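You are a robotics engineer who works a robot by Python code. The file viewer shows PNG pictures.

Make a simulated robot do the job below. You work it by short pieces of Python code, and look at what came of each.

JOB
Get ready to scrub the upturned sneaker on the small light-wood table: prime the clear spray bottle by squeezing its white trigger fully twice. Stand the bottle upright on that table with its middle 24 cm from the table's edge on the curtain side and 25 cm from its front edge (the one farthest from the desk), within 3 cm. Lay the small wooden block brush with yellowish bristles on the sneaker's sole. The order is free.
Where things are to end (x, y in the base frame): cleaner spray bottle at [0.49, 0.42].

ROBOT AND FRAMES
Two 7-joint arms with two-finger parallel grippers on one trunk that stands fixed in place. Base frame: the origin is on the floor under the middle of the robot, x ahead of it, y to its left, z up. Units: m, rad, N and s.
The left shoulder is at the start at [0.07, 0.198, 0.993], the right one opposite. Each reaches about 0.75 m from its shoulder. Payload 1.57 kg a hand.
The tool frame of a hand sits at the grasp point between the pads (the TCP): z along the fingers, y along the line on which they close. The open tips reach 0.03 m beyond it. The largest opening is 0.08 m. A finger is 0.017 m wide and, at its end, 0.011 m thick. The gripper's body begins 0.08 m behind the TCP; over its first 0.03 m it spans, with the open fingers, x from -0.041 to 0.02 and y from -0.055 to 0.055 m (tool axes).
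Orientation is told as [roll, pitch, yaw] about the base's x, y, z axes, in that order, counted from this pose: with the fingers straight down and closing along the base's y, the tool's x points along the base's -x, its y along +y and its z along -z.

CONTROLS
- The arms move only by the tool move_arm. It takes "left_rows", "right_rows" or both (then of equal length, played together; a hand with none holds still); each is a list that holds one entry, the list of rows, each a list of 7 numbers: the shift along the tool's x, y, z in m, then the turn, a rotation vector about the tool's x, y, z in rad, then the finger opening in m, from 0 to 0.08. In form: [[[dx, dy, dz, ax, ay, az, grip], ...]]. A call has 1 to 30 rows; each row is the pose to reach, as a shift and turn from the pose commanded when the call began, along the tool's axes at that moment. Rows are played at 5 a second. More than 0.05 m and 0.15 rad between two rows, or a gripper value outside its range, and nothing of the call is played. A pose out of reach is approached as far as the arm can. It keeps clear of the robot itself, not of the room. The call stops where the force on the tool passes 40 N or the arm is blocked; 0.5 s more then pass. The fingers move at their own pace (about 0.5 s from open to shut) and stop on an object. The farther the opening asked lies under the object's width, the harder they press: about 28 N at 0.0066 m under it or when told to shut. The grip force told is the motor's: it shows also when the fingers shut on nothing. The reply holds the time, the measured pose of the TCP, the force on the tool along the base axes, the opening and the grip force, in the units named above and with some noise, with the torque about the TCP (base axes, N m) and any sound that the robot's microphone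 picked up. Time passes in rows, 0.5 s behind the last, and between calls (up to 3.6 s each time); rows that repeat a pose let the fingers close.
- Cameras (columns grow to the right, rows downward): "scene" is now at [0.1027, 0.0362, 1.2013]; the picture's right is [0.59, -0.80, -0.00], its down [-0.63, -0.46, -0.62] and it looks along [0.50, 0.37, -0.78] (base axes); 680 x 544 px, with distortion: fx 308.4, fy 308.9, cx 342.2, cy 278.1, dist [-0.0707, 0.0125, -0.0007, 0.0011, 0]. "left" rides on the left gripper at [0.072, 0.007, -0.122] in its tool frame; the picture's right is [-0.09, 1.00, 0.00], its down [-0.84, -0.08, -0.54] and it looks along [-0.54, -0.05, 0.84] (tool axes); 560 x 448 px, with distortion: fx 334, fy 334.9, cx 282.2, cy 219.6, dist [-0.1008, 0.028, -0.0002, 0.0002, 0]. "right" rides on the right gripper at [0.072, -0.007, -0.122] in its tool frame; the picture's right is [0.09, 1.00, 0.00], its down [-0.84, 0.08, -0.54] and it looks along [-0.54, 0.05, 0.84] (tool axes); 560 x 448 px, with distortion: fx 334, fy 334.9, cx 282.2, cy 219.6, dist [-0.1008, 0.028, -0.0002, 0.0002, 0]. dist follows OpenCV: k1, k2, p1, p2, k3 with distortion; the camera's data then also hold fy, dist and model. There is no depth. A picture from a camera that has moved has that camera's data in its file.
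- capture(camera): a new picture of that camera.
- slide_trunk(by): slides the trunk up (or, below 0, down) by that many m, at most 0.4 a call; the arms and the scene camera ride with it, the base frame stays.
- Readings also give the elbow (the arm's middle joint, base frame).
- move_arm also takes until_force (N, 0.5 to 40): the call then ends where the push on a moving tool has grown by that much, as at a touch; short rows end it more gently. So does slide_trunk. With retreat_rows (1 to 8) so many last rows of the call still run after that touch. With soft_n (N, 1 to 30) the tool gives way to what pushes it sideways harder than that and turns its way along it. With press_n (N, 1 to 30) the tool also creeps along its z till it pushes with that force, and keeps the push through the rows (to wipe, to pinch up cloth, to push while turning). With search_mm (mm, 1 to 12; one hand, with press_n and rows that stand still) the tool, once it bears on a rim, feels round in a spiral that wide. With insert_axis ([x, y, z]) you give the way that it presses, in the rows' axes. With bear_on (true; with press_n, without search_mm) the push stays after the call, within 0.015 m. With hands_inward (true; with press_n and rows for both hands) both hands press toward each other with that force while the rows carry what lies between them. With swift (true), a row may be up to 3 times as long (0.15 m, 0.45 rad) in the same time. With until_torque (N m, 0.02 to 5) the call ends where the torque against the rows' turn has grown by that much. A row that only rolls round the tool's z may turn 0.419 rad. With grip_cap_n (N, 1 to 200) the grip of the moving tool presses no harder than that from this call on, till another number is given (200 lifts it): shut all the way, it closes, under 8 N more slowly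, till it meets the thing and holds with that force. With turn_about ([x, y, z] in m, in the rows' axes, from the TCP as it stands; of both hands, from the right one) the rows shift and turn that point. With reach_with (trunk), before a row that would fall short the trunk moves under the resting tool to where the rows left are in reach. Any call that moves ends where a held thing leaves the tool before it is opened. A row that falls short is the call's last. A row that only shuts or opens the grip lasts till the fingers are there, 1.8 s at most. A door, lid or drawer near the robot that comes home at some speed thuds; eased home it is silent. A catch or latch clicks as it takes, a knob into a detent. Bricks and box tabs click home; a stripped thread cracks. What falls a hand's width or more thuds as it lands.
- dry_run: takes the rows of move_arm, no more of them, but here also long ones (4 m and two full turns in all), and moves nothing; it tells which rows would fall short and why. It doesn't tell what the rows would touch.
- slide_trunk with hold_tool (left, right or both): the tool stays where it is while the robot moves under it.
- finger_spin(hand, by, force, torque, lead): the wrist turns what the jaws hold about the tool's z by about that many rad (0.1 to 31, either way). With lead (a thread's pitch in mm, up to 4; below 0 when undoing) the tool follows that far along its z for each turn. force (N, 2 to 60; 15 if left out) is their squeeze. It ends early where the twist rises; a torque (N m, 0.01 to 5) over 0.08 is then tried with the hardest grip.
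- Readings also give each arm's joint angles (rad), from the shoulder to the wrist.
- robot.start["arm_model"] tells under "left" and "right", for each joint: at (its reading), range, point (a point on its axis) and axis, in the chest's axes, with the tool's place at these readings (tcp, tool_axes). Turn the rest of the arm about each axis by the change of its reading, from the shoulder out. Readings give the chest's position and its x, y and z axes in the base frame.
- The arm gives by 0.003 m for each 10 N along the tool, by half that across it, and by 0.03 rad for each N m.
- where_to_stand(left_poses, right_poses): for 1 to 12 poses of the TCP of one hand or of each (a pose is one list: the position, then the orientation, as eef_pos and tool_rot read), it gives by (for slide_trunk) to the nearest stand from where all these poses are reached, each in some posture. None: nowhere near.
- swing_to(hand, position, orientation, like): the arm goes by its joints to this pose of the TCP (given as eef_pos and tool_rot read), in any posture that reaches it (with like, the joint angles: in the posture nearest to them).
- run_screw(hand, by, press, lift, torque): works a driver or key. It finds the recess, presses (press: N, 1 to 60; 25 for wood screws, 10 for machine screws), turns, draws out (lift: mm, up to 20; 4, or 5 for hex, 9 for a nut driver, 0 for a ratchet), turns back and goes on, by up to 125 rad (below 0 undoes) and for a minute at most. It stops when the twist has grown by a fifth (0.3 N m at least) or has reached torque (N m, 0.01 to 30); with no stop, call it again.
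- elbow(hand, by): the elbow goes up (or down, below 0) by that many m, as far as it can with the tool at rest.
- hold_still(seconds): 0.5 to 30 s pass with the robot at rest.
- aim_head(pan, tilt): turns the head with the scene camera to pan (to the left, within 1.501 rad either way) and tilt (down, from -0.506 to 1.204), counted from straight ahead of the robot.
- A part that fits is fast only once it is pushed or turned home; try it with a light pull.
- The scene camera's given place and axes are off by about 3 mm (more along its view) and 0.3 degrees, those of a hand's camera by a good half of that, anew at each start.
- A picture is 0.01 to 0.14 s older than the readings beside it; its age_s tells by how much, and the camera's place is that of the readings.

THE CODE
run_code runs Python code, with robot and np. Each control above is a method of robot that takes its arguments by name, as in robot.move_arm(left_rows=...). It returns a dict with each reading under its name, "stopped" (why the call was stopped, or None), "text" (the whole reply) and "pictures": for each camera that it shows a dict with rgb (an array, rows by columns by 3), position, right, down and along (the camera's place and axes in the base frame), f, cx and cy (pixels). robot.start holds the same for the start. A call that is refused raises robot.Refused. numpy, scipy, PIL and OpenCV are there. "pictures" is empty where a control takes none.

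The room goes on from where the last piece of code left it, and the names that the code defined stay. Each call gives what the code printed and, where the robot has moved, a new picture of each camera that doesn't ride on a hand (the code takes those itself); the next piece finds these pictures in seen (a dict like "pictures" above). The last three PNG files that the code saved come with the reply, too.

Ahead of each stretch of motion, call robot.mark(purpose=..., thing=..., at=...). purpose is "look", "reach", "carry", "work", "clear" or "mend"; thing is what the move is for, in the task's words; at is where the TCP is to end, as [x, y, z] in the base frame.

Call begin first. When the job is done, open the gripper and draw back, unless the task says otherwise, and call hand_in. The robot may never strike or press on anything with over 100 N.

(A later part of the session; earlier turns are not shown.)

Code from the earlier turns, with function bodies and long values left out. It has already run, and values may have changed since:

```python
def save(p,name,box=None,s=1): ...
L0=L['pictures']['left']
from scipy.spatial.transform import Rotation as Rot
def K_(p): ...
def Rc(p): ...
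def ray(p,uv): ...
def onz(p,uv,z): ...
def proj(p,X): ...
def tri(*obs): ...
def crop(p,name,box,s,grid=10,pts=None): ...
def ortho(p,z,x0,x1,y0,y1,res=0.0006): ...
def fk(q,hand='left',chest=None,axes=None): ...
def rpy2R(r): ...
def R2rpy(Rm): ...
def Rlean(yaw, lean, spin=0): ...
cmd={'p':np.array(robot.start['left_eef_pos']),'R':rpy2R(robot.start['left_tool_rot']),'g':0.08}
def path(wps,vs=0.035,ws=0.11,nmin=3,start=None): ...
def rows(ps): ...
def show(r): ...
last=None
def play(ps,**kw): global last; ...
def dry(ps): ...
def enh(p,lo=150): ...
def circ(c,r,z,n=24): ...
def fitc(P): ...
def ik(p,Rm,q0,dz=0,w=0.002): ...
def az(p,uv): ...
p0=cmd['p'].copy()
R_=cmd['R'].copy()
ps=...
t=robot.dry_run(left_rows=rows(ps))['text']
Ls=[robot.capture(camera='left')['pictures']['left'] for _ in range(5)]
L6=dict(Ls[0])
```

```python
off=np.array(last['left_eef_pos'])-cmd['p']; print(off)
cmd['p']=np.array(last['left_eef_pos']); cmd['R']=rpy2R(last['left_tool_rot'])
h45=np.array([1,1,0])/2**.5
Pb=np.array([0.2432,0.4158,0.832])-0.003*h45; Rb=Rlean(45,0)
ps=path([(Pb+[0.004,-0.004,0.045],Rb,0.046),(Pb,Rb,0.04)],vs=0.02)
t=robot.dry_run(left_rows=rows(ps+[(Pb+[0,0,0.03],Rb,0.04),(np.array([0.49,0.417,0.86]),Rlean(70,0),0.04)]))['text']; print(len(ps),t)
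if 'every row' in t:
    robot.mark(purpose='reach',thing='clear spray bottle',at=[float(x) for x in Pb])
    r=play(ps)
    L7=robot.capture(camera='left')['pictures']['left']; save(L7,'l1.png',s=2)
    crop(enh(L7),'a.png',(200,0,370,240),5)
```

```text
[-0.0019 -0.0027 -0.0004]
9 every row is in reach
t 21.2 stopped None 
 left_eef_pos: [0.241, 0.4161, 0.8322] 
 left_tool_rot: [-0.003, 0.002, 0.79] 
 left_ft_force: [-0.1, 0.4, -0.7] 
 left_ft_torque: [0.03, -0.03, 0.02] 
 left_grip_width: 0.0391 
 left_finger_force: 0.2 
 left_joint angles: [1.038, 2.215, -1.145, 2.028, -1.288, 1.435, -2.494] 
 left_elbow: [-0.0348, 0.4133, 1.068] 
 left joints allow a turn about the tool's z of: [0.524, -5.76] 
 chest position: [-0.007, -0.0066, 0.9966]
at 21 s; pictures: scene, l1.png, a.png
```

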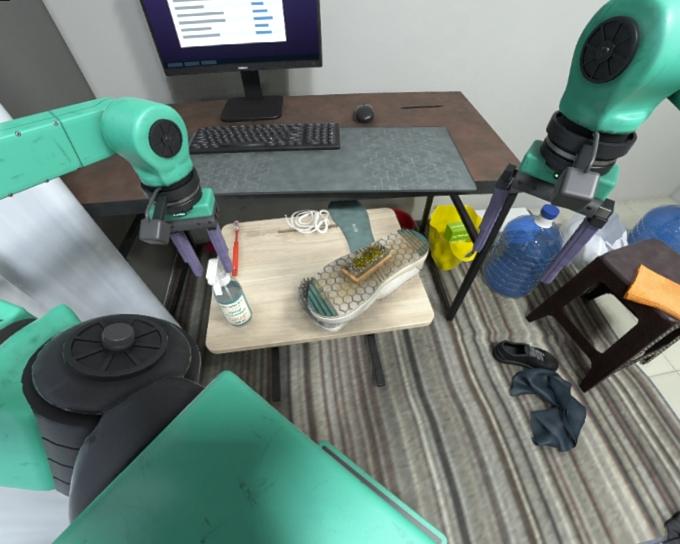

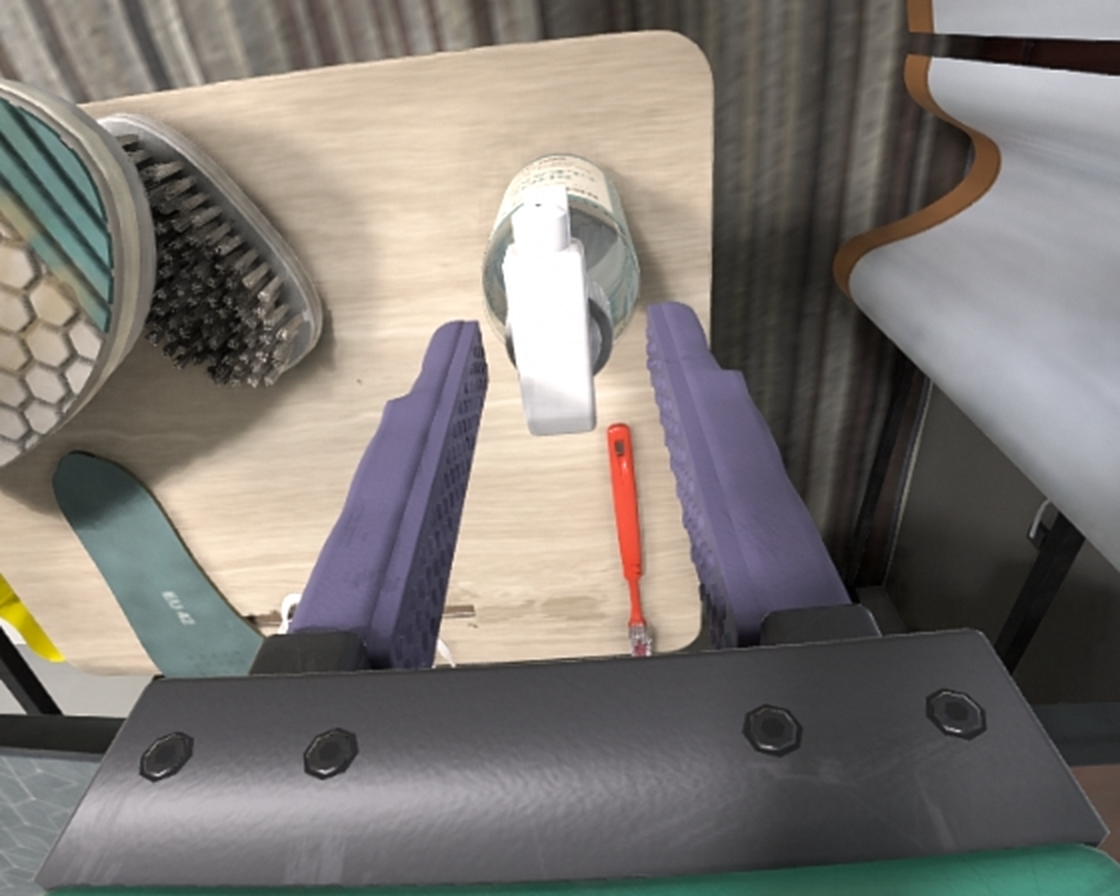

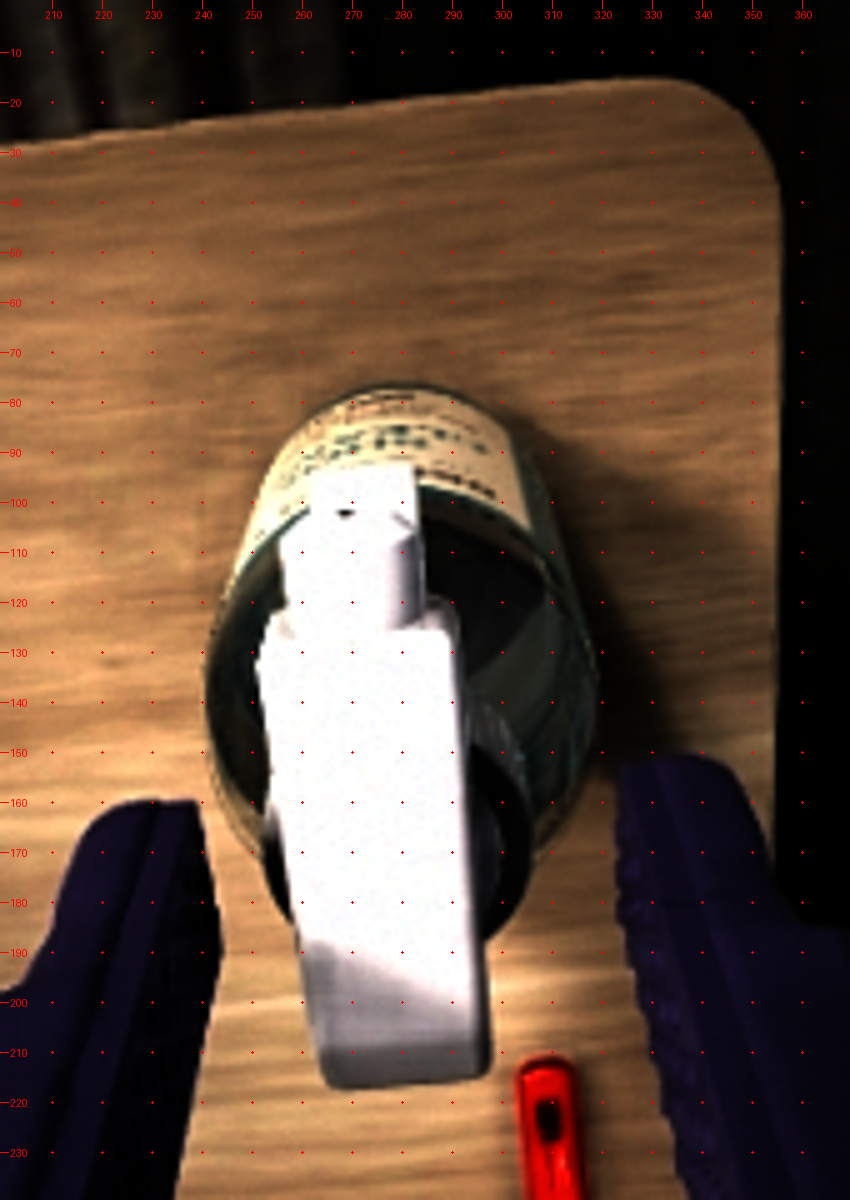

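```python
Pm=np.array(last['left_eef_pos']); Rm=rpy2R(last['left_tool_rot'])
for nm,a,b,c in [('frontL',(434.5,51.5),(396,65.5),(289.5,125)),('backL',(468.7,95.5),(401.8,134.5),(297,214.5)),('backR',(452,111),(380,140.5),(264.5,217.3)),('trigR',(396.3,54),(360.5,62),(261.5,93.8)),('speck',(378,89.2),(324.5,117.5),(179,190.5))]:
    X,e=tri((L0,a),(L6,b),(L7,c)); print(nm,X,e,Rm.T@(X-Pm))
print('nozzle',tri((L0,(414,50)),(L7,(268.5,102)))); print('trigL',tri((L0,(406,43.7)),(L7,(282.3,92.2))))
for uv,z in [((239.5,159.5),0.8022),((323.3,152),0.8022),((260.5,192),0.82),((295,190),0.82),((252,132),0.82),((290.5,128),0.82)]:
    print(Rm.T@(onz(L7,uv,z)-Pm))
```

```text
frontL [0.2142 0.3969 0.8218] [0.0003, 0.0005, 0.0002] [0.0325 0.0056 0.0104]
backL [0.2463 0.4289 0.8163] [0.0001, 0.0005, 0.0005] [-0.0129  0.0053  0.0159]
backR [0.2574 0.4182 0.8163] [0.0005, 0.0003, 0.0004] [-0.0131 -0.0101  0.0159]
trigR [0.2197 0.384  0.7808] [0.0003, 0.0006, 0.0006] [ 0.0377 -0.0073  0.0515]
speck [0.2542 0.3709 0.8267] [0.0215, 0.0105, 0.0116] [ 0.0228 -0.0412  0.0057]
nozzle (array([0.2135, 0.3856, 0.8154]), [0.0004, 0.0004])
trigL (array([0.213 , 0.3923, 0.7777]), [0.0003, 0.0003])
[ 0.0117 -0.0201  0.0301]
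[0.0118 0.0206 0.03  ]
[ 0.0024 -0.01    0.0122]
[0.0019 0.0057 0.0122]
[ 0.0303 -0.0099  0.0123]
[0.0305 0.0059 0.0122]
at 21 s; pictures: none, as the robot has not moved
```

```python
cmd['p']=Pm.copy(); cmd['R']=Rm.copy()
p1=Pm-0.0024*Rm[:,1]
r=play([(p1,Rm,0.033),(p1,Rm,0.024),(p1,Rm,0.018),(p1,Rm,0.0),(p1,Rm,0.0)],grip_cap_n=200)
L8=robot.capture(camera='left')['pictures']['left']; save(L8,'l1.png',s=2)
# table edges from this view
e1=np.array([onz(L7,uv,0.638) for uv in [(42,51.5),(200,28),(320,15.3)]]); e2=np.array([onz(L7,uv,0.638) for uv in [(355.8,45),(355,130),(350,310)]])
def line(P):
    c=P[:,:2].mean(0); d=np.linalg.svd(P[:,:2]-c)[2][0]; return c,d
(c1,d1),(c2,d2)=line(e1),line(e2); s=np.linalg.solve(np.c_[d1,-d2],c2-c1); C=c1+s[0]*d1
d1*=np.sign(d1[0]); d2*=np.sign(d2[0]); print(C,d1,d2,'target',C+0.24*d1+0.25*d2)
```

```text
t 23.1 stopped None 
 left_eef_pos: [0.2428, 0.4112, 0.8318] 
 left_tool_rot: [0.001, -0.001, 0.789] 
 left_ft_force: [0.3, -0.1, -0.6] 
 left_mean force: [0.04, 0.14, 0.22] 
 left_ft_torque: [-0.03, 0.0, -0.02] 
 left_grip_width: 0.0163 
 left_finger_force: 27.6 
 left_joint angles: [1.035, 2.21, -1.14, 2.033, -1.293, 1.431, -2.48] 
 left_elbow: [-0.0364, 0.4172, 1.0693] 
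 left joints allow a turn about the tool's z of: [0.524, -5.76] 
 chest position: [-0.0068, -0.0064, 0.9966]
[0.1456 0.4152] [ 0.7085 -0.7057] [0.7054 0.7088] target [0.492 0.423]
at 23 s; pictures: scene, l1.png
```

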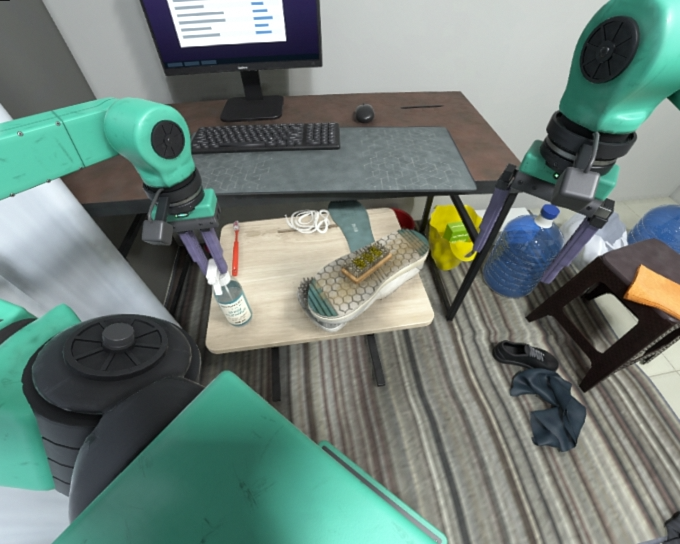

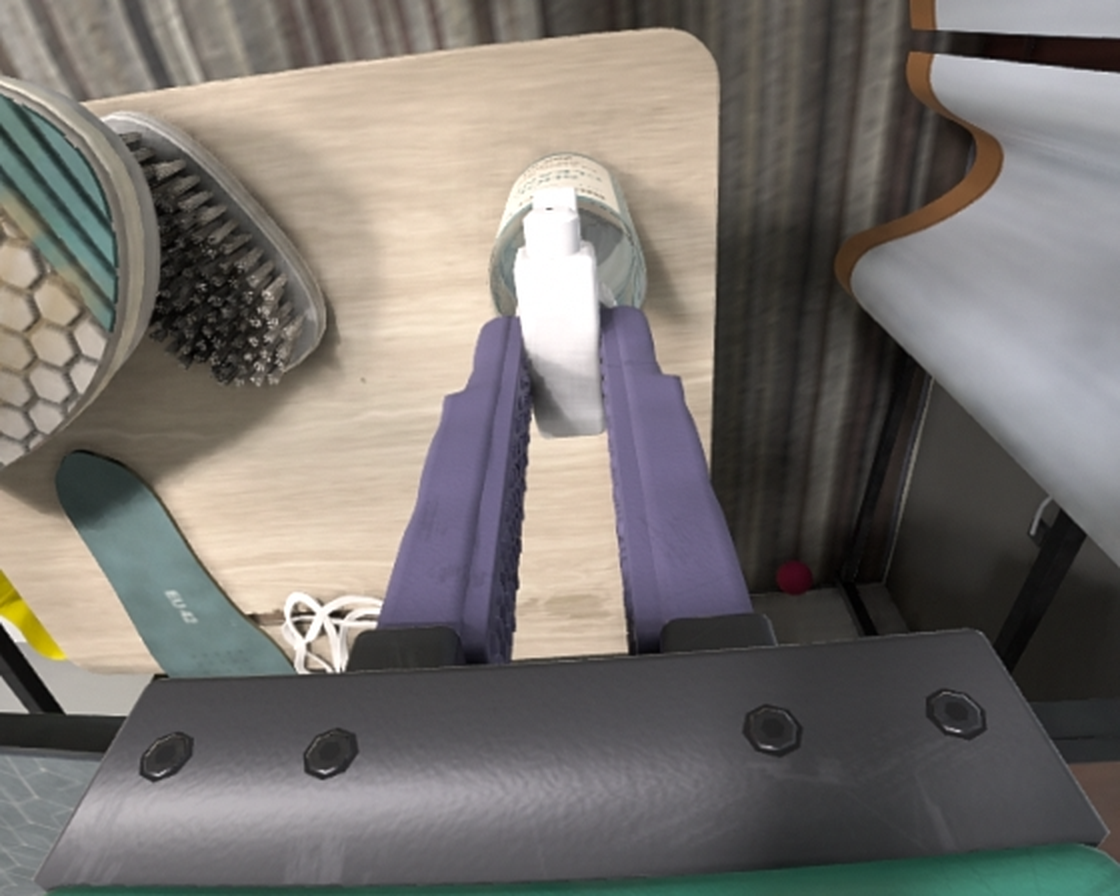

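```python
def hv(a): return np.array([np.cos(np.radians(a)),np.sin(np.radians(a)),0])
T=np.array([0.491,0.421,0.0])
def sim(ps,q0):
    q=np.array(q0); out=[]
    for p,Rm_,g in ps:
        q,e,el=ik(p,Rm_,q,w=0.01); out.append(np.r_[q,e,el])
    return np.array(out)
for H in (55,70):
  for spin in (0,180):
    Rq=Rlean(H-90,80,spin); Pq=T-0.01*hv(H)+[0,0,0.785]-0.015*Rq[:,2]
    base=[(cmd['p']+[0,0,0.03],Rb,0),(T+[0,0,0.86],Rlean(H,0),0),(T+[0,0,0.832],Rlean(H,0),0)]
    ps=path([(T+[0,0,0.875],Rlean(H,0),0.05),(Pq-0.07*Rq[:,2]+[0,0,0.02],Rq,0.08),(Pq,Rq,0.08)],start=base[-1],ws=0.14)
    print(H,spin,len(ps),robot.dry_run(left_rows=rows(base+ps))['text'])
    print(sim(base+ps,last['left_joint angles'])[2::3].round(2))
```

```text
55 0 20 left hand would fall short: row 13, 14, 15, 16, 17, 18, 19, 20, 21, 22, 23 (row 13: joint 7 at its end (1 is at the shoulder); short by 0.008 m and 0.175 rad; another posture of the arm reaches the last pose; with reach_with the robot looks for a place from which the rows are in reach)
[[ 1.48  1.09 -1.22  0.96 -1.77  1.77 -2.34  0.    0.21  0.41  0.99]
 [ 1.58  1.08 -1.2   0.94 -1.8   1.86 -2.36  0.    0.21  0.41  1.  ]
 [ 1.47  1.36 -1.17  1.32 -1.67  1.59 -2.47  0.    0.15  0.44  1.  ]
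 [ 1.41  1.79 -1.36  1.66 -1.35  0.98 -2.94  0.    0.04  0.45  1.  ]
 [ 1.2   2.04 -1.46  2.   -1.57  0.25 -2.95  0.38 -0.01  0.43  1.03]
 [ 0.27  1.96 -0.95  1.45 -2.55 -1.02 -2.01  0.    0.07  0.44  1.07]
 [ 0.28  1.77 -0.9   1.33 -2.66 -1.06 -2.08  0.    0.08  0.45  1.02]]
55 180 20 every row is in reach
[[ 1.48  1.09 -1.22  0.96 -1.77  1.77 -2.34  0.    0.21  0.41  0.99]
 [ 1.59  1.06 -1.2   0.9  -1.79  1.87 -2.35  0.    0.22  0.4   1.  ]
 [ 1.48  1.15 -1.12  0.85 -1.58  1.83 -2.23  0.    0.2   0.42  0.99]
 [ 1.18  1.38 -1.05  0.92 -1.05  1.63 -2.03  0.    0.14  0.44  0.98]
 [ 0.94  1.7  -1.37  1.22 -0.21  1.24 -2.09  0.    0.07  0.45  1.  ]
 [ 0.97  1.83 -1.69  1.5   0.35  1.06 -2.28  0.    0.04  0.45  1.01]
 [ 0.99  1.77 -1.78  1.56  0.55  0.97 -2.4   0.    0.05  0.45  1.  ]]
70 0 20 left hand would fall short: row 15, 16, 17, 18, 19, 20, 21, 22, 23 (row 15: joint 7 at its end (1 is at the shoulder); short by 0.009 m and 0.175 rad; another posture of the arm reaches the last pose; with reach_with the robot looks for a place from which the rows are in reach)
[[ 1.48  1.09 -1.21  0.96 -1.77  1.77 -2.08  0.    0.21  0.41  0.99]
 [ 1.58  1.07 -1.2   0.95 -1.8   1.86 -2.1   0.    0.21  0.41  1.  ]
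 [ 1.49  1.35 -1.18  1.36 -1.74  1.62 -2.16  0.    0.15  0.44  1.  ]
 [ 1.42  1.79 -1.31  1.81 -1.63  1.02 -2.45  0.    0.04  0.45  1.  ]
 [ 1.49  2.09 -1.66  2.03 -1.57  0.36 -2.95  0.13 -0.03  0.43  1.  ]
 [ 0.55  2.09 -1.22  1.79 -2.31 -0.68 -2.24  0.    0.02  0.43  1.08]
 [ 0.59  1.91 -1.26  1.65 -2.35 -0.76 -2.35  0.    0.04  0.44  1.05]]
70 180 20 every row is in reach
[[ 1.48  1.09 -1.21  0.96 -1.77  1.77 -2.08  0.    0.21  0.41  0.99]
 [ 1.58  1.06 -1.19  0.91 -1.79  1.87 -2.08  0.    0.21  0.4   1.  ]
 [ 1.45  1.23 -1.11  1.   -1.54  1.75 -1.91  0.    0.18  0.43  0.99]
 [ 1.2   1.59 -1.2   1.25 -0.94  1.33 -1.75  0.    0.09  0.45  0.99]
 [ 1.28  1.92 -1.68  1.61 -0.26  0.85 -1.92  0.    0.01  0.44  1.01]
 [ 1.58  2.1  -2.11  1.86  0.14  0.61 -2.18  0.   -0.03  0.43  0.98]
 [ 1.83  2.07 -2.38  1.88  0.31  0.5  -2.35  0.   -0.03  0.43  0.95]]
at 23 s; pictures: scene
```

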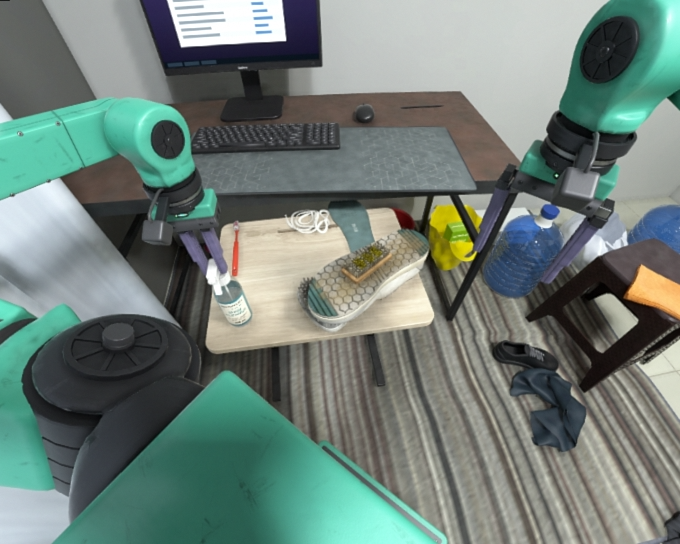

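```python
H=60; Rp=Rlean(H,0)
cmd['p']=np.array(last['left_eef_pos'])*0.5+cmd['p']*0.5
Pp=T-0.003*hv(H)+[0,0,0.8318]
robot.mark(purpose='carry',thing='clear spray bottle',at=[float(x) for x in Pp])
p0=cmd['p'].copy()
ps=path([(p0+[0.004,0.001,0.022],Rb,0),(np.array([0.365,0.428,0.875]),Rlean(53,0),0),(Pp+[-0.004,0,0.026],Rp,0),(Pp+[0,0,0.010],Rp,0)],vs=0.022)
r=play(ps)
L9=robot.capture(camera='left')['pictures']['left']; save(L9,'l1.png',s=2)
```

```text
t 26.4 stopped None 
 left_eef_pos: [0.491, 0.4165, 0.8418] 
 left_tool_rot: [0.004, 0.003, 1.041] 
 left_ft_force: [-0.6, -0.4, -2.6] 
 left_ft_torque: [0.02, -0.02, -0.01] 
 left_grip_width: 0.0162 
 left_finger_force: 28.2 
 left_joint angles: [1.267, 0.993, -0.766, 0.925, -2.047, 1.899, -2.316] 
 left_elbow: [0.2231, 0.3963, 0.967] 
 left joints allow a turn about the tool's z of: [0.698, -5.236] 
 chest position: [-0.0044, -0.0069, 0.9961]
at 26 s; pictures: scene, l1.png
```

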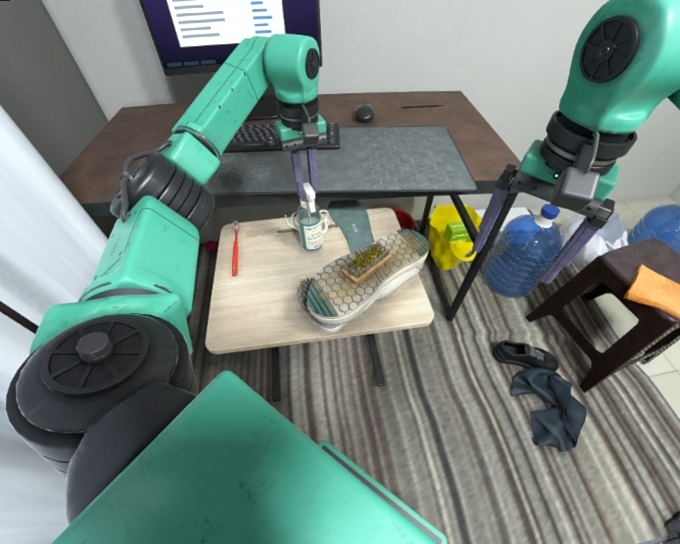

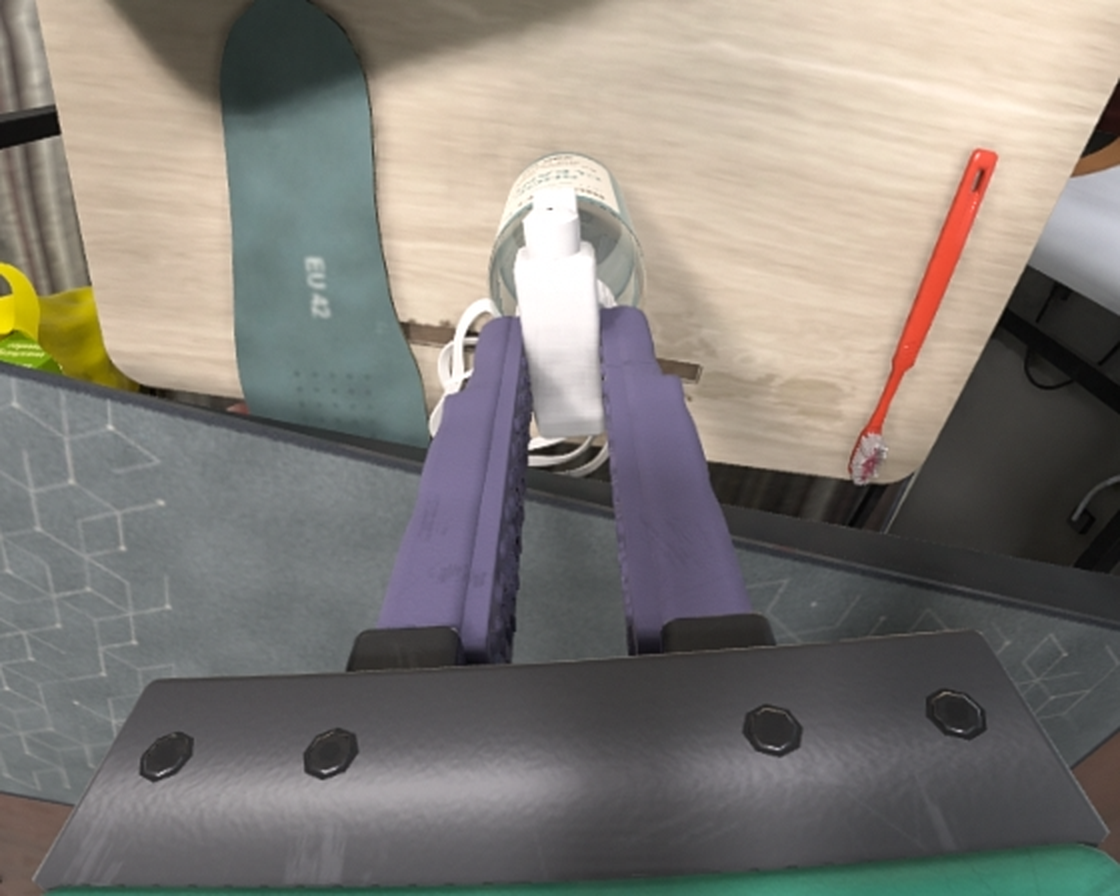

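```python
p0=cmd['p'].copy()
r=play([(p0-[0,0,d],cmd['R'],0.0) for d in (0.003,0.006,0.008,0.010,0.0115,0.013,0.014)],until_force=3)
```

```text
t 28.4 stopped stopped in row 7 (left hand): the force on the tool changed by as much as was asked; the commanded pose now lies on the row's line, as far along as the tool got 
 left_eef_pos: [0.4888, 0.4179, 0.8318] 
 left_tool_rot: [0.004, 0.001, 1.038] 
 left_ft_force: [0.0, 0.2, 0.7] 
 left_ft_torque: [0.0, -0.02, 0.03] 
 left_grip_width: 0.0162 
 left_finger_force: 28.3 
 left_joint angles: [1.237, 1.002, -0.768, 0.934, -2.035, 1.874, -2.311] 
 left_elbow: [0.218, 0.398, 0.9606] 
 left joints allow a turn about the tool's z of: [0.698, -5.236] 
 chest position: [-0.0049, -0.0073, 0.9961]
at 28 s; pictures: scene
```

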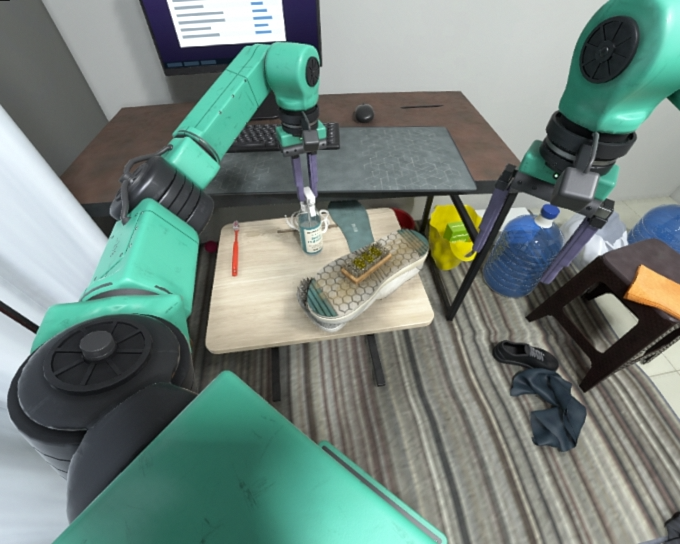

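```python
H=59.5; A=np.array([0.4903,0.4205,0]); Rq=Rlean(H-90,82,180)
Pq=A-0.012*hv(H)+[0,0,0.785]-0.012*Rq[:,2]
p0=cmd['p'].copy(); R_=cmd['R'].copy()
Rmid=(Rot.from_matrix(R_)*Rot.from_rotvec(0.5*Rot.from_matrix(R_.T@Rq).as_rotvec())).as_matrix()
Rs=(Rot.from_matrix(R_)*Rot.from_rotvec(0.03*Rot.from_matrix(R_.T@Rq).as_rotvec())).as_matrix()
Ppre=Pq-0.055*Rq[:,2]
ps=path([(p0+[0,0,0.036],Rs,0.056),(p0-0.05*hv(H-90)+[0,0,0.03],Rmid,0.07),(Ppre,Rq,0.08)],vs=0.022,ws=0.12,start=(p0,R_,0.048))
def fingerpts(p,Rm_,g):
    return np.array([p+Rm_@np.array([x,s*(g/2+t),z]) for x in(-0.01,0.01) for s in(-1,1) for t in(0,0.012) for z in (0.03,0.015,0,-0.02,-0.05)])
for p,Rm_,g in ps:
    F=fingerpts(p,Rm_,g)-A; u=F@hv(H); v=F@hv(H+90); w=F[:,2]
    d=np.sqrt(np.maximum(0,np.maximum(u-0.016,-0.043-u))**2+np.maximum(0,abs(v)-0.009)**2+np.maximum(0,w-0.822)**2)
    print(round(d.min(),3),end=' ')
t=robot.dry_run(left_rows=rows(ps+[(Pq,Rq,0.08)]))['text']; print(len(ps),t)
rr=np.array(rows(ps)[0]); print(max((Rot.from_rotvec(rr[i,3:6]).inv()*Rot.from_rotvec(rr[i+1,3:6])).magnitude() for i in range(len(rr)-1)))
```

```text
0.016 0.019 0.023 0.025 0.023 0.02 0.02 0.021 0.022 0.022 0.023 0.022 0.019 0.018 0.018 0.018 0.019 0.024 0.027 0.028 20 every row is in reach
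0.1435099088632691
at 28 s; pictures: scene
```

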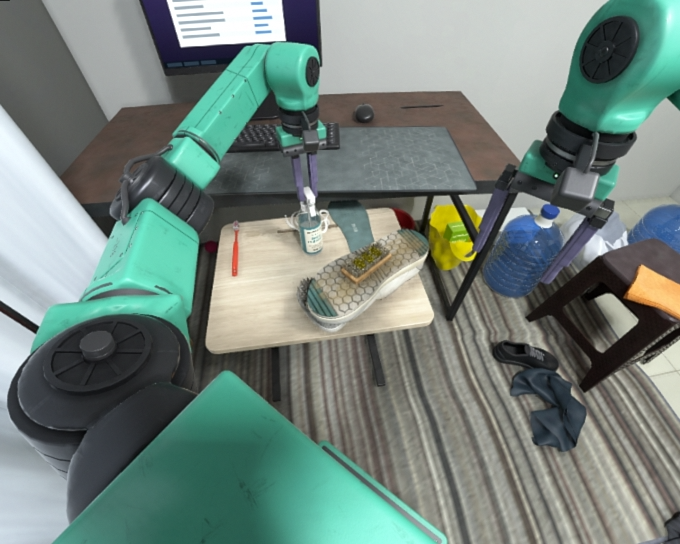

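```python
Ppre=Pq-0.062*Rq[:,2]
ps=path([(p0+[0,0,0.038],Rs,0.056),(p0-0.06*hv(H-90)+[0,0,0.035],Rmid,0.07),(Ppre,Rq,0.08)],vs=0.022,ws=0.12,start=(p0,R_,0.048))
robot.mark(purpose='clear',thing='clear spray bottle',at=[float(x) for x in p0])
r=play([(p0,R_,0.048)])
L10=robot.capture(camera='left')['pictures']['left']
robot.mark(purpose='reach',thing='white trigger of the spray bottle',at=[float(x) for x in Pq])
r=play(ps)
def cap(cam='left',n=4):
    Ls=[robot.capture(camera=cam)['pictures'][cam] for _ in range(n)]; q=dict(Ls[-1]); q['rgb']=np.mean([s['rgb'] for s in Ls],0)
    for k in ('position','right','down','along'): q[k]=np.mean([s[k] for s in Ls],0)
    return q
L11=cap(); save(L11,'l1.png',s=2); crop(enh(L11),'a.png',(190,40,380,230),6)
```

```text
t 29.6 stopped None 
 left_eef_pos: [0.4889, 0.4184, 0.8314] 
 left_tool_rot: [0.004, -0.001, 1.038] 
 left_ft_force: [0.4, 0.0, -0.3] 
 left_mean force: [-0.03, -0.26, 0.13] 
 left_ft_torque: [0.0, -0.02, 0.03] 
 left_grip_width: 0.0478 
 left_finger_force: 0.1 
 left_joint angles: [1.236, 1.002, -0.768, 0.937, -2.035, 1.873, -2.311] 
 left_elbow: [0.2184, 0.3997, 0.9653] 
 left joints allow a turn about the tool's z of: [0.698, -5.236] 
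 chest position: [-0.0047, -0.0072, 0.9961]
t 34.4 stopped None 
 left_eef_pos: [0.4227, 0.4467, 0.794] 
 left_tool_rot: [0.017, 1.434, 2.632] 
 left_ft_force: [-0.9, -0.3, 0.4] 
 left_ft_torque: [-0.01, -0.02, 0.02] 
 left_grip_width: 0.0777 
 left_finger_force: 0.0 
 left_joint angles: [0.634, 1.778, -1.573, 1.641, 0.808, 0.998, -2.615] 
 left_elbow: [0.0536, 0.4501, 1.0121] 
 left joints allow a turn about the tool's z of: [0.349, -5.76] 
 chest position: [-0.0081, -0.0072, 0.9958]
at 34 s; pictures: scene, l1.png, a.png
```

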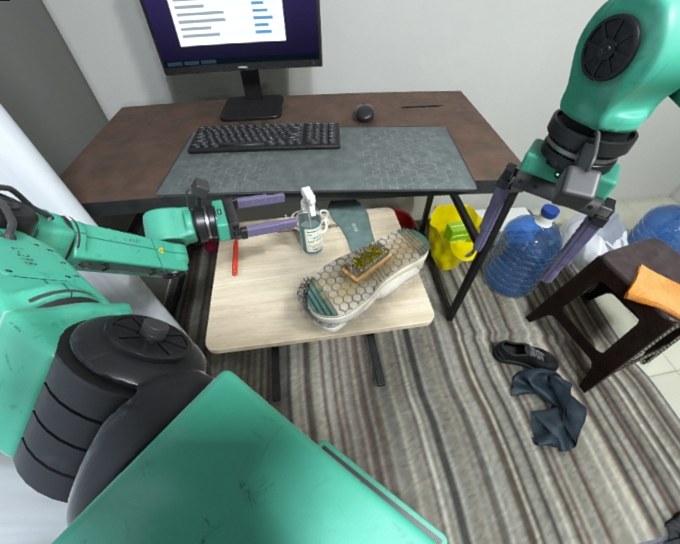

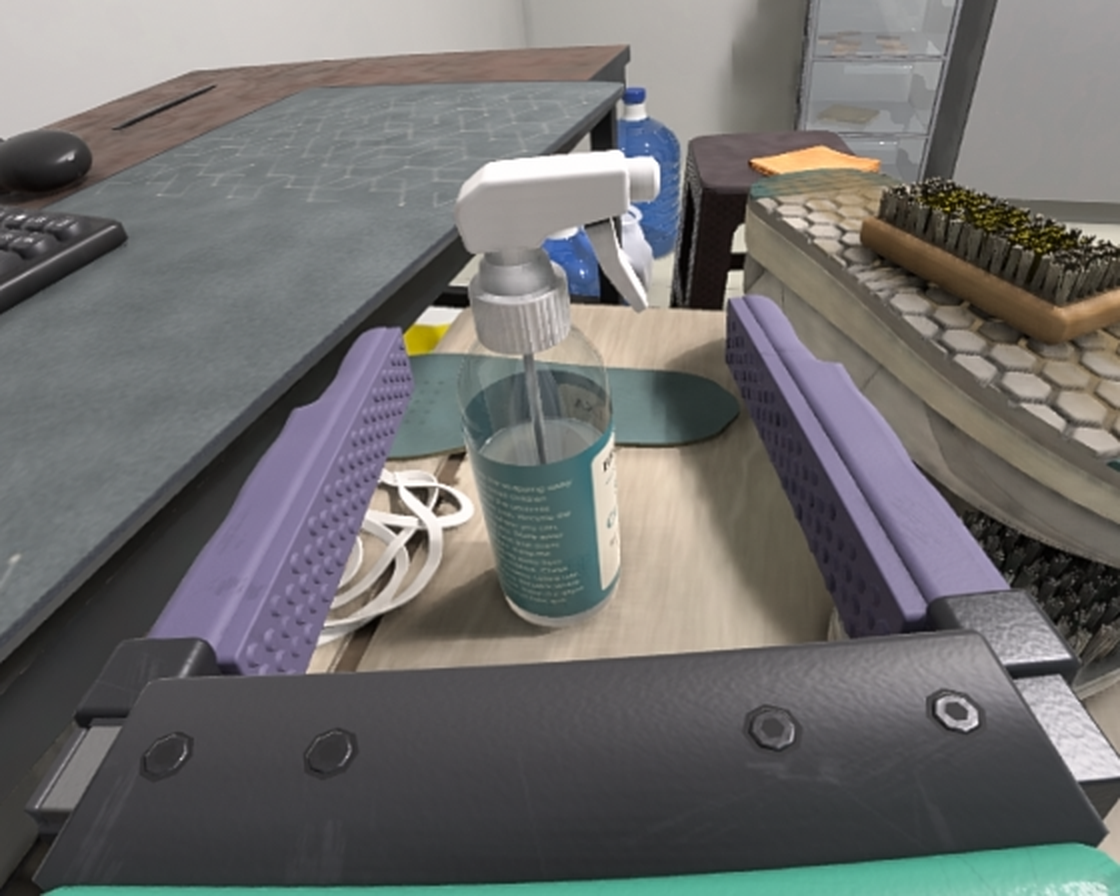

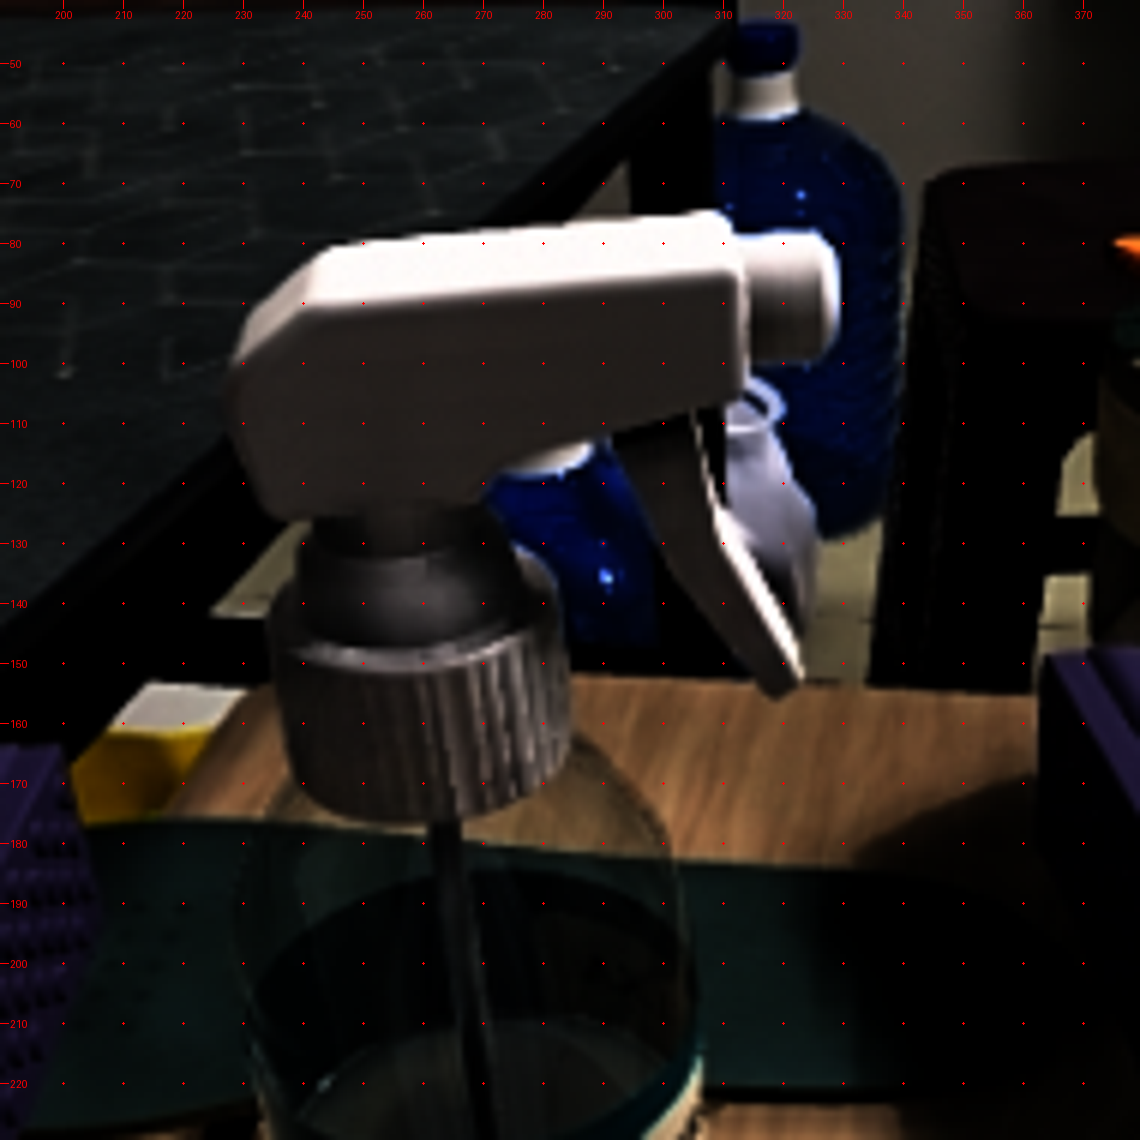

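```python
def prof(p,uv,v):
    o,d=ray(p,uv); n=hv(H+90); t=(v-(o-A)@n)/(d@n); X=o+t*d; return np.array([(X-A)@hv(H),X[2]]).round(4)
for nm,uv,v in [('top front',(312,84),.008),('top kink',(241,90.5),.008),('back up',(227.5,103),.008),('back low',(236,126),.008),('under mid',(269,122),.008),('under front',(314,105),.008),('nozzle front',(329.5,89),0),('nozzle low',(320,100),0.003),
 ('trig top f',(304.5,108),.005),('trig knee f',(309,128),.005),('trig tip f',(323.3,153),.005),('trig tip b',(318.7,156.3),.005),('trig knee b',(301,134),.005),('trig top b',(291,112),.005),
 ('collar top near',(260,151),.0155),('collar bot near',(263,176.5),.0155),('collar back top',(234.5,143),0),('collar back bot',(237.7,165),0),('collar front top',(283,139),0),('collar front bot',(284.7,162),0),('neck back',(238.7,135),0),('body back',(228.5,190),0),('body front',(304,190),0)]:
    print(nm,prof(L11,uv,v))
print(tri((L10,(274.5,104)),(L11,(329,89))))
crop(enh(L10),'a.png',(200,40,370,240),5)
Pm=np.array(last['left_eef_pos']); Rm=rpy2R(last['left_tool_rot'])
print(Rot.from_matrix(Rq.T@Rm).as_rotvec(),Pm-cmd['p'])
# finger outline in tool axes, on the inner faces
def tl(p,uv,y):
    o,d=ray(p,uv); o=Rm.T@(o-Pm); d=Rm.T@d; return (o+d*(y-o[1])/d[1]).round(4)
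for uv in [(200,164),(206.5,190),(153,336),(118,330)]: print(tl(L11,uv,-0.039))
for uv in [(363.5,149),(363,182),(423,316),(452,310)]: print(tl(L11,uv,0.0395))
```

```text
top front [-0.0317  0.8233]
top kink [0.0053 0.8233]
back up [0.0136 0.8174]
back low [0.0113 0.8039]
under mid [-0.0073  0.8044]
under front [-0.0324  0.8119]
nozzle front [-0.0417  0.817 ]
nozzle low [-0.0361  0.8124]
trig top f [-0.0273  0.8094]
trig knee f [-0.0293  0.7973]
trig tip f [-0.0372  0.7804]
trig tip b [-0.0344  0.7784]
trig knee b [-0.0246  0.794 ]
trig top b [-0.0198  0.8078]
collar top near [-0.0008  0.791 ]
collar bot near [-0.0004  0.774 ]
collar back top [0.0156 0.7895]
collar back bot [0.0163 0.7741]
collar front top [-0.0138  0.7893]
collar front bot [-0.0135  0.7734]
neck back [0.0122 0.7944]
body back [0.0258 0.7556]
body front [-0.0245  0.7507]
(array([0.4696, 0.3833, 0.8164]), [0.001, 0.001])
[ 0.0055  0.0029 -0.0031] [ 0.0016 -0.0007 -0.0013]
[ 0.0097 -0.039   0.0329]
[-0.0053 -0.039   0.0335]
[-0.0073 -0.039  -0.0574]
[ 0.0096 -0.039  -0.0687]
[0.0151 0.0395 0.0204]
[-0.0008  0.0395  0.019 ]
[-0.0007  0.0395 -0.0616]
[ 0.0148  0.0395 -0.0734]
at 34 s; pictures: a.png
```

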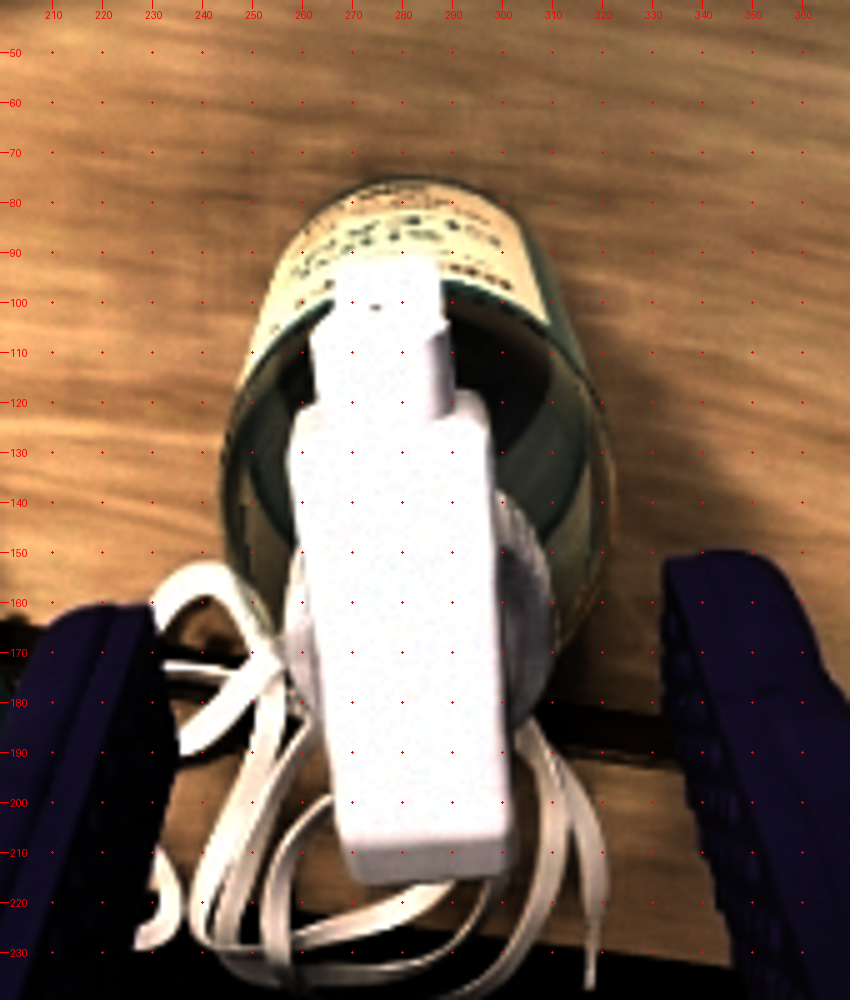

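```python
cmd['p']=0.5*(cmd['p']+Pm); cmd['R']=(Rot.from_matrix([cmd['R'],Rm]).mean()).as_matrix()
def Pu(u): return A+u*hv(H)+np.array([0,0,0.7815])-0.010*Rq[:,2]
robot.mark(purpose='reach',thing='white trigger of the spray bottle',at=[float(x) for x in Pu(-0.0106)])
r=play(path([(Pu(-0.0106),Rq,0.068)],vs=0.016))
L12=cap(); save(L12,'l1.png',s=2); crop(L12,'a.png',(160,40,400,260),5)
Pm=np.array(last['left_eef_pos']); print((Pm-Pu(0))@hv(H),Pm-Pu(-0.0106))
```

```text
t 36.7 stopped None 
 left_eef_pos: [0.477, 0.4162, 0.7824] 
 left_tool_rot: [-0.026, 1.437, 2.586] 
 left_ft_force: [0.7, 0.4, 0.1] 
 left_ft_torque: [-0.01, -0.01, 0.01] 
 left_grip_width: 0.0675 
 left_finger_force: 0.0 
 left_joint angles: [0.672, 1.623, -1.494, 1.59, 0.798, 0.845, -2.615] 
 left_elbow: [0.08, 0.4501, 0.9818] 
 left joints allow a turn about the tool's z of: [0.349, -5.585] 
 chest position: [-0.0079, -0.0073, 0.9958]
-0.010455265617275925 [ 0.0006 -0.0002 -0.0005]
at 37 s; pictures: scene, l1.png, a.png
```

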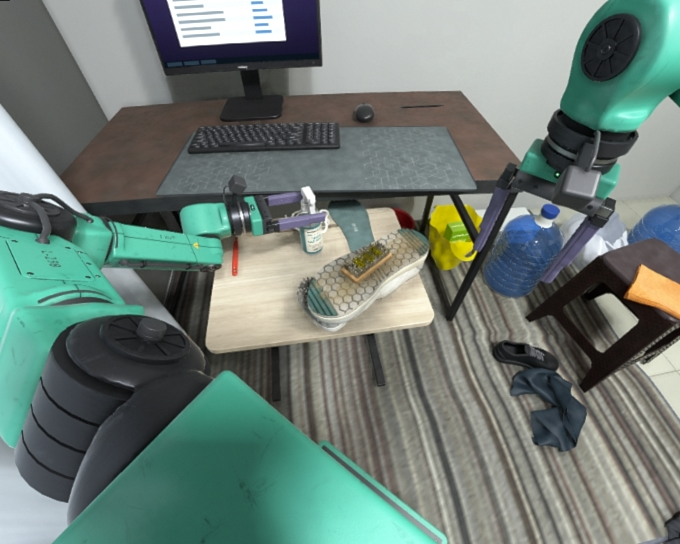

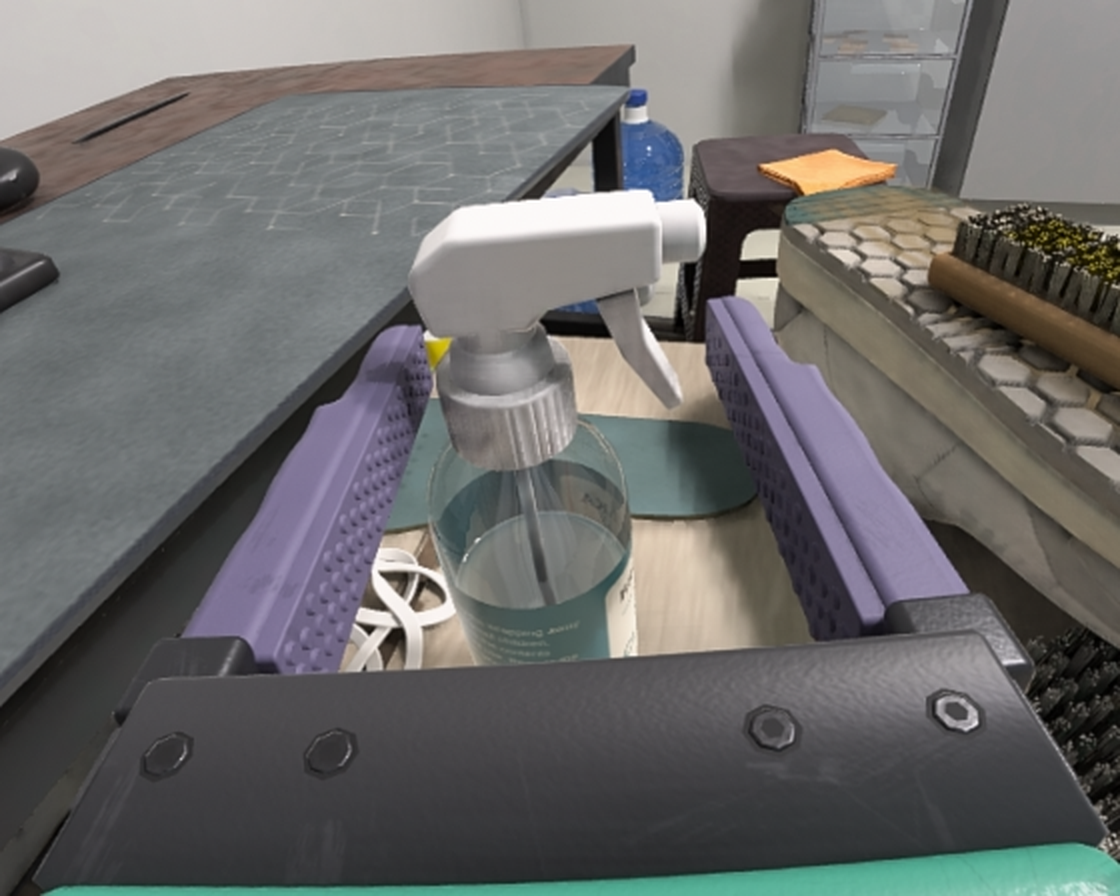

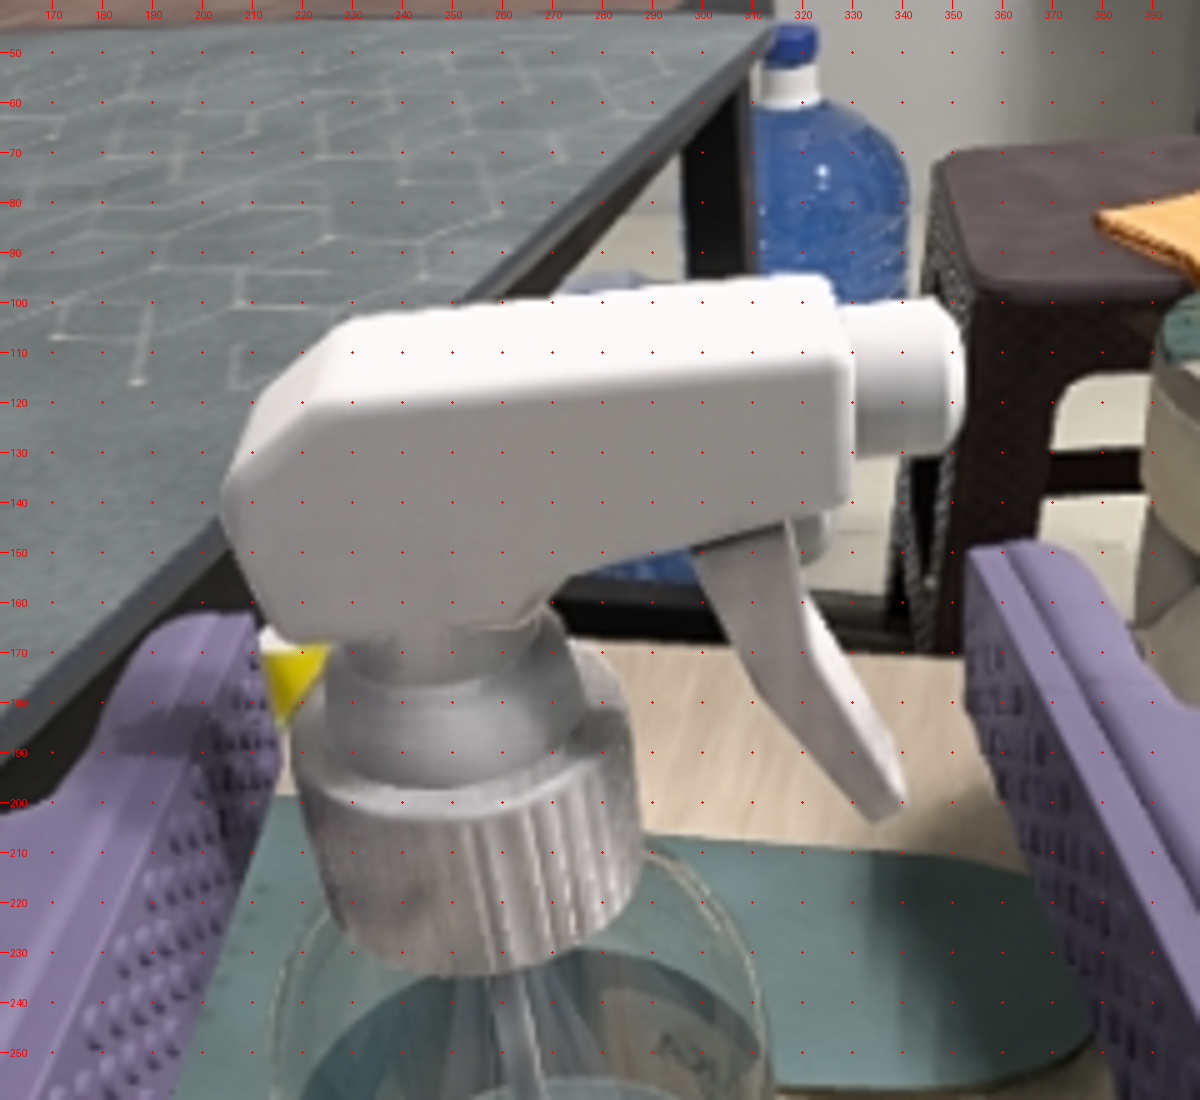

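```python
print(prof(L12,(340.7,200),.005),prof(L12,(218,190),0),prof(L12,(224.5,221),0))
ub=0.0158; W0=0.0533
off=Pm-cmd['p']
def sq(g,wmin): 
    w=np.clip(g+0.003,wmin,W0); return (Pu(ub-w/2)-0.5*off,Rq,g)
robot.mark(purpose='work',thing='white trigger of the spray bottle',at=[float(x) for x in Pu(-0.004)])
r=play([sq(g,0.039) for g in (0.061,0.056,0.052,0.048,0.044,0.040,0.036,0.032,0.028,0.022,0.022,0.022)])
print(r['text'])
L13=cap(); save(L13,'l1.png',s=2); crop(L13,'a.png',(160,40,400,260),5)
```

```text
[-0.0345  0.7797] [0.0185 0.7869] [0.0193 0.769 ]
t 39.7 stopped None 
 left_eef_pos: [0.4793, 0.4222, 0.7825] 
 left_tool_rot: [-0.003, 1.431, 2.609] 
 left_ft_force: [0.1, -0.4, 1.2] 
 left_mean force: [0.2, -0.04, 0.12] 
 left_ft_torque: [0.03, 0.03, -0.05] 
 left_grip_width: 0.0415 
 left_finger_force: 25.8 
 left_joint angles: [0.67, 1.611, -1.485, 1.555, 0.775, 0.852, -2.58] 
 left_elbow: [0.0824, 0.4492, 0.9811] 
 left joints allow a turn about the tool's z of: [0.349, -5.585] 
 chest position: [-0.0077, -0.0071, 0.9958]
clock: 39.7
left_eef_pos: [0.4793, 0.4222, 0.7825]
left_tool_rot: [-0.003, 1.431, 2.609]
left_ft_force: [0.1, -0.4, 1.2]
left_mean force: [0.2, -0.04, 0.12]
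left_ft_torque: [0.03, 0.03, -0.05]
left_grip_width: 0.0415
left_finger_force: 25.8
left_joint angles: [0.67, 1.611, -1.485, 1.555, 0.775, 0.852, -2.58]
left_elbow: [0.0824, 0.4492, 0.9811]
right_eef_pos: [0.4478, 0.0207, 0.9287]
right_tool_rot: [0.0, -0.005, 0.0]
right_ft_force: [-0.3, 0.4, -0.3]
right_mean force: [0.07, 0.06, 0.14]
right_ft_torque: [0.03, -0.01, 0.0]
right_grip_width: 0.0802
right_finger_force: 0.0
right_joint angles: [1.815, 0.157, -1.44, 1.051, -1.44, 1.841, -2.217]
right_elbow: [0.3116, -0.2097, 1.0549]
left joints allow a turn about the tool's z of: [0.349, -5.585]
trunk travel left (down, up): [-0.566, 0.374]
chest position: [-0.0077, -0.0071, 0.9958]
chest axes: [[1.0, 0.0, 0.0061], [0.0, 1.0, 0.0066], [-0.0061, -0.0066, 1.0]]
head pan, tilt: [0.635, 0.906]
heard: click
at 40 s; pictures: scene, l1.png, a.png
```

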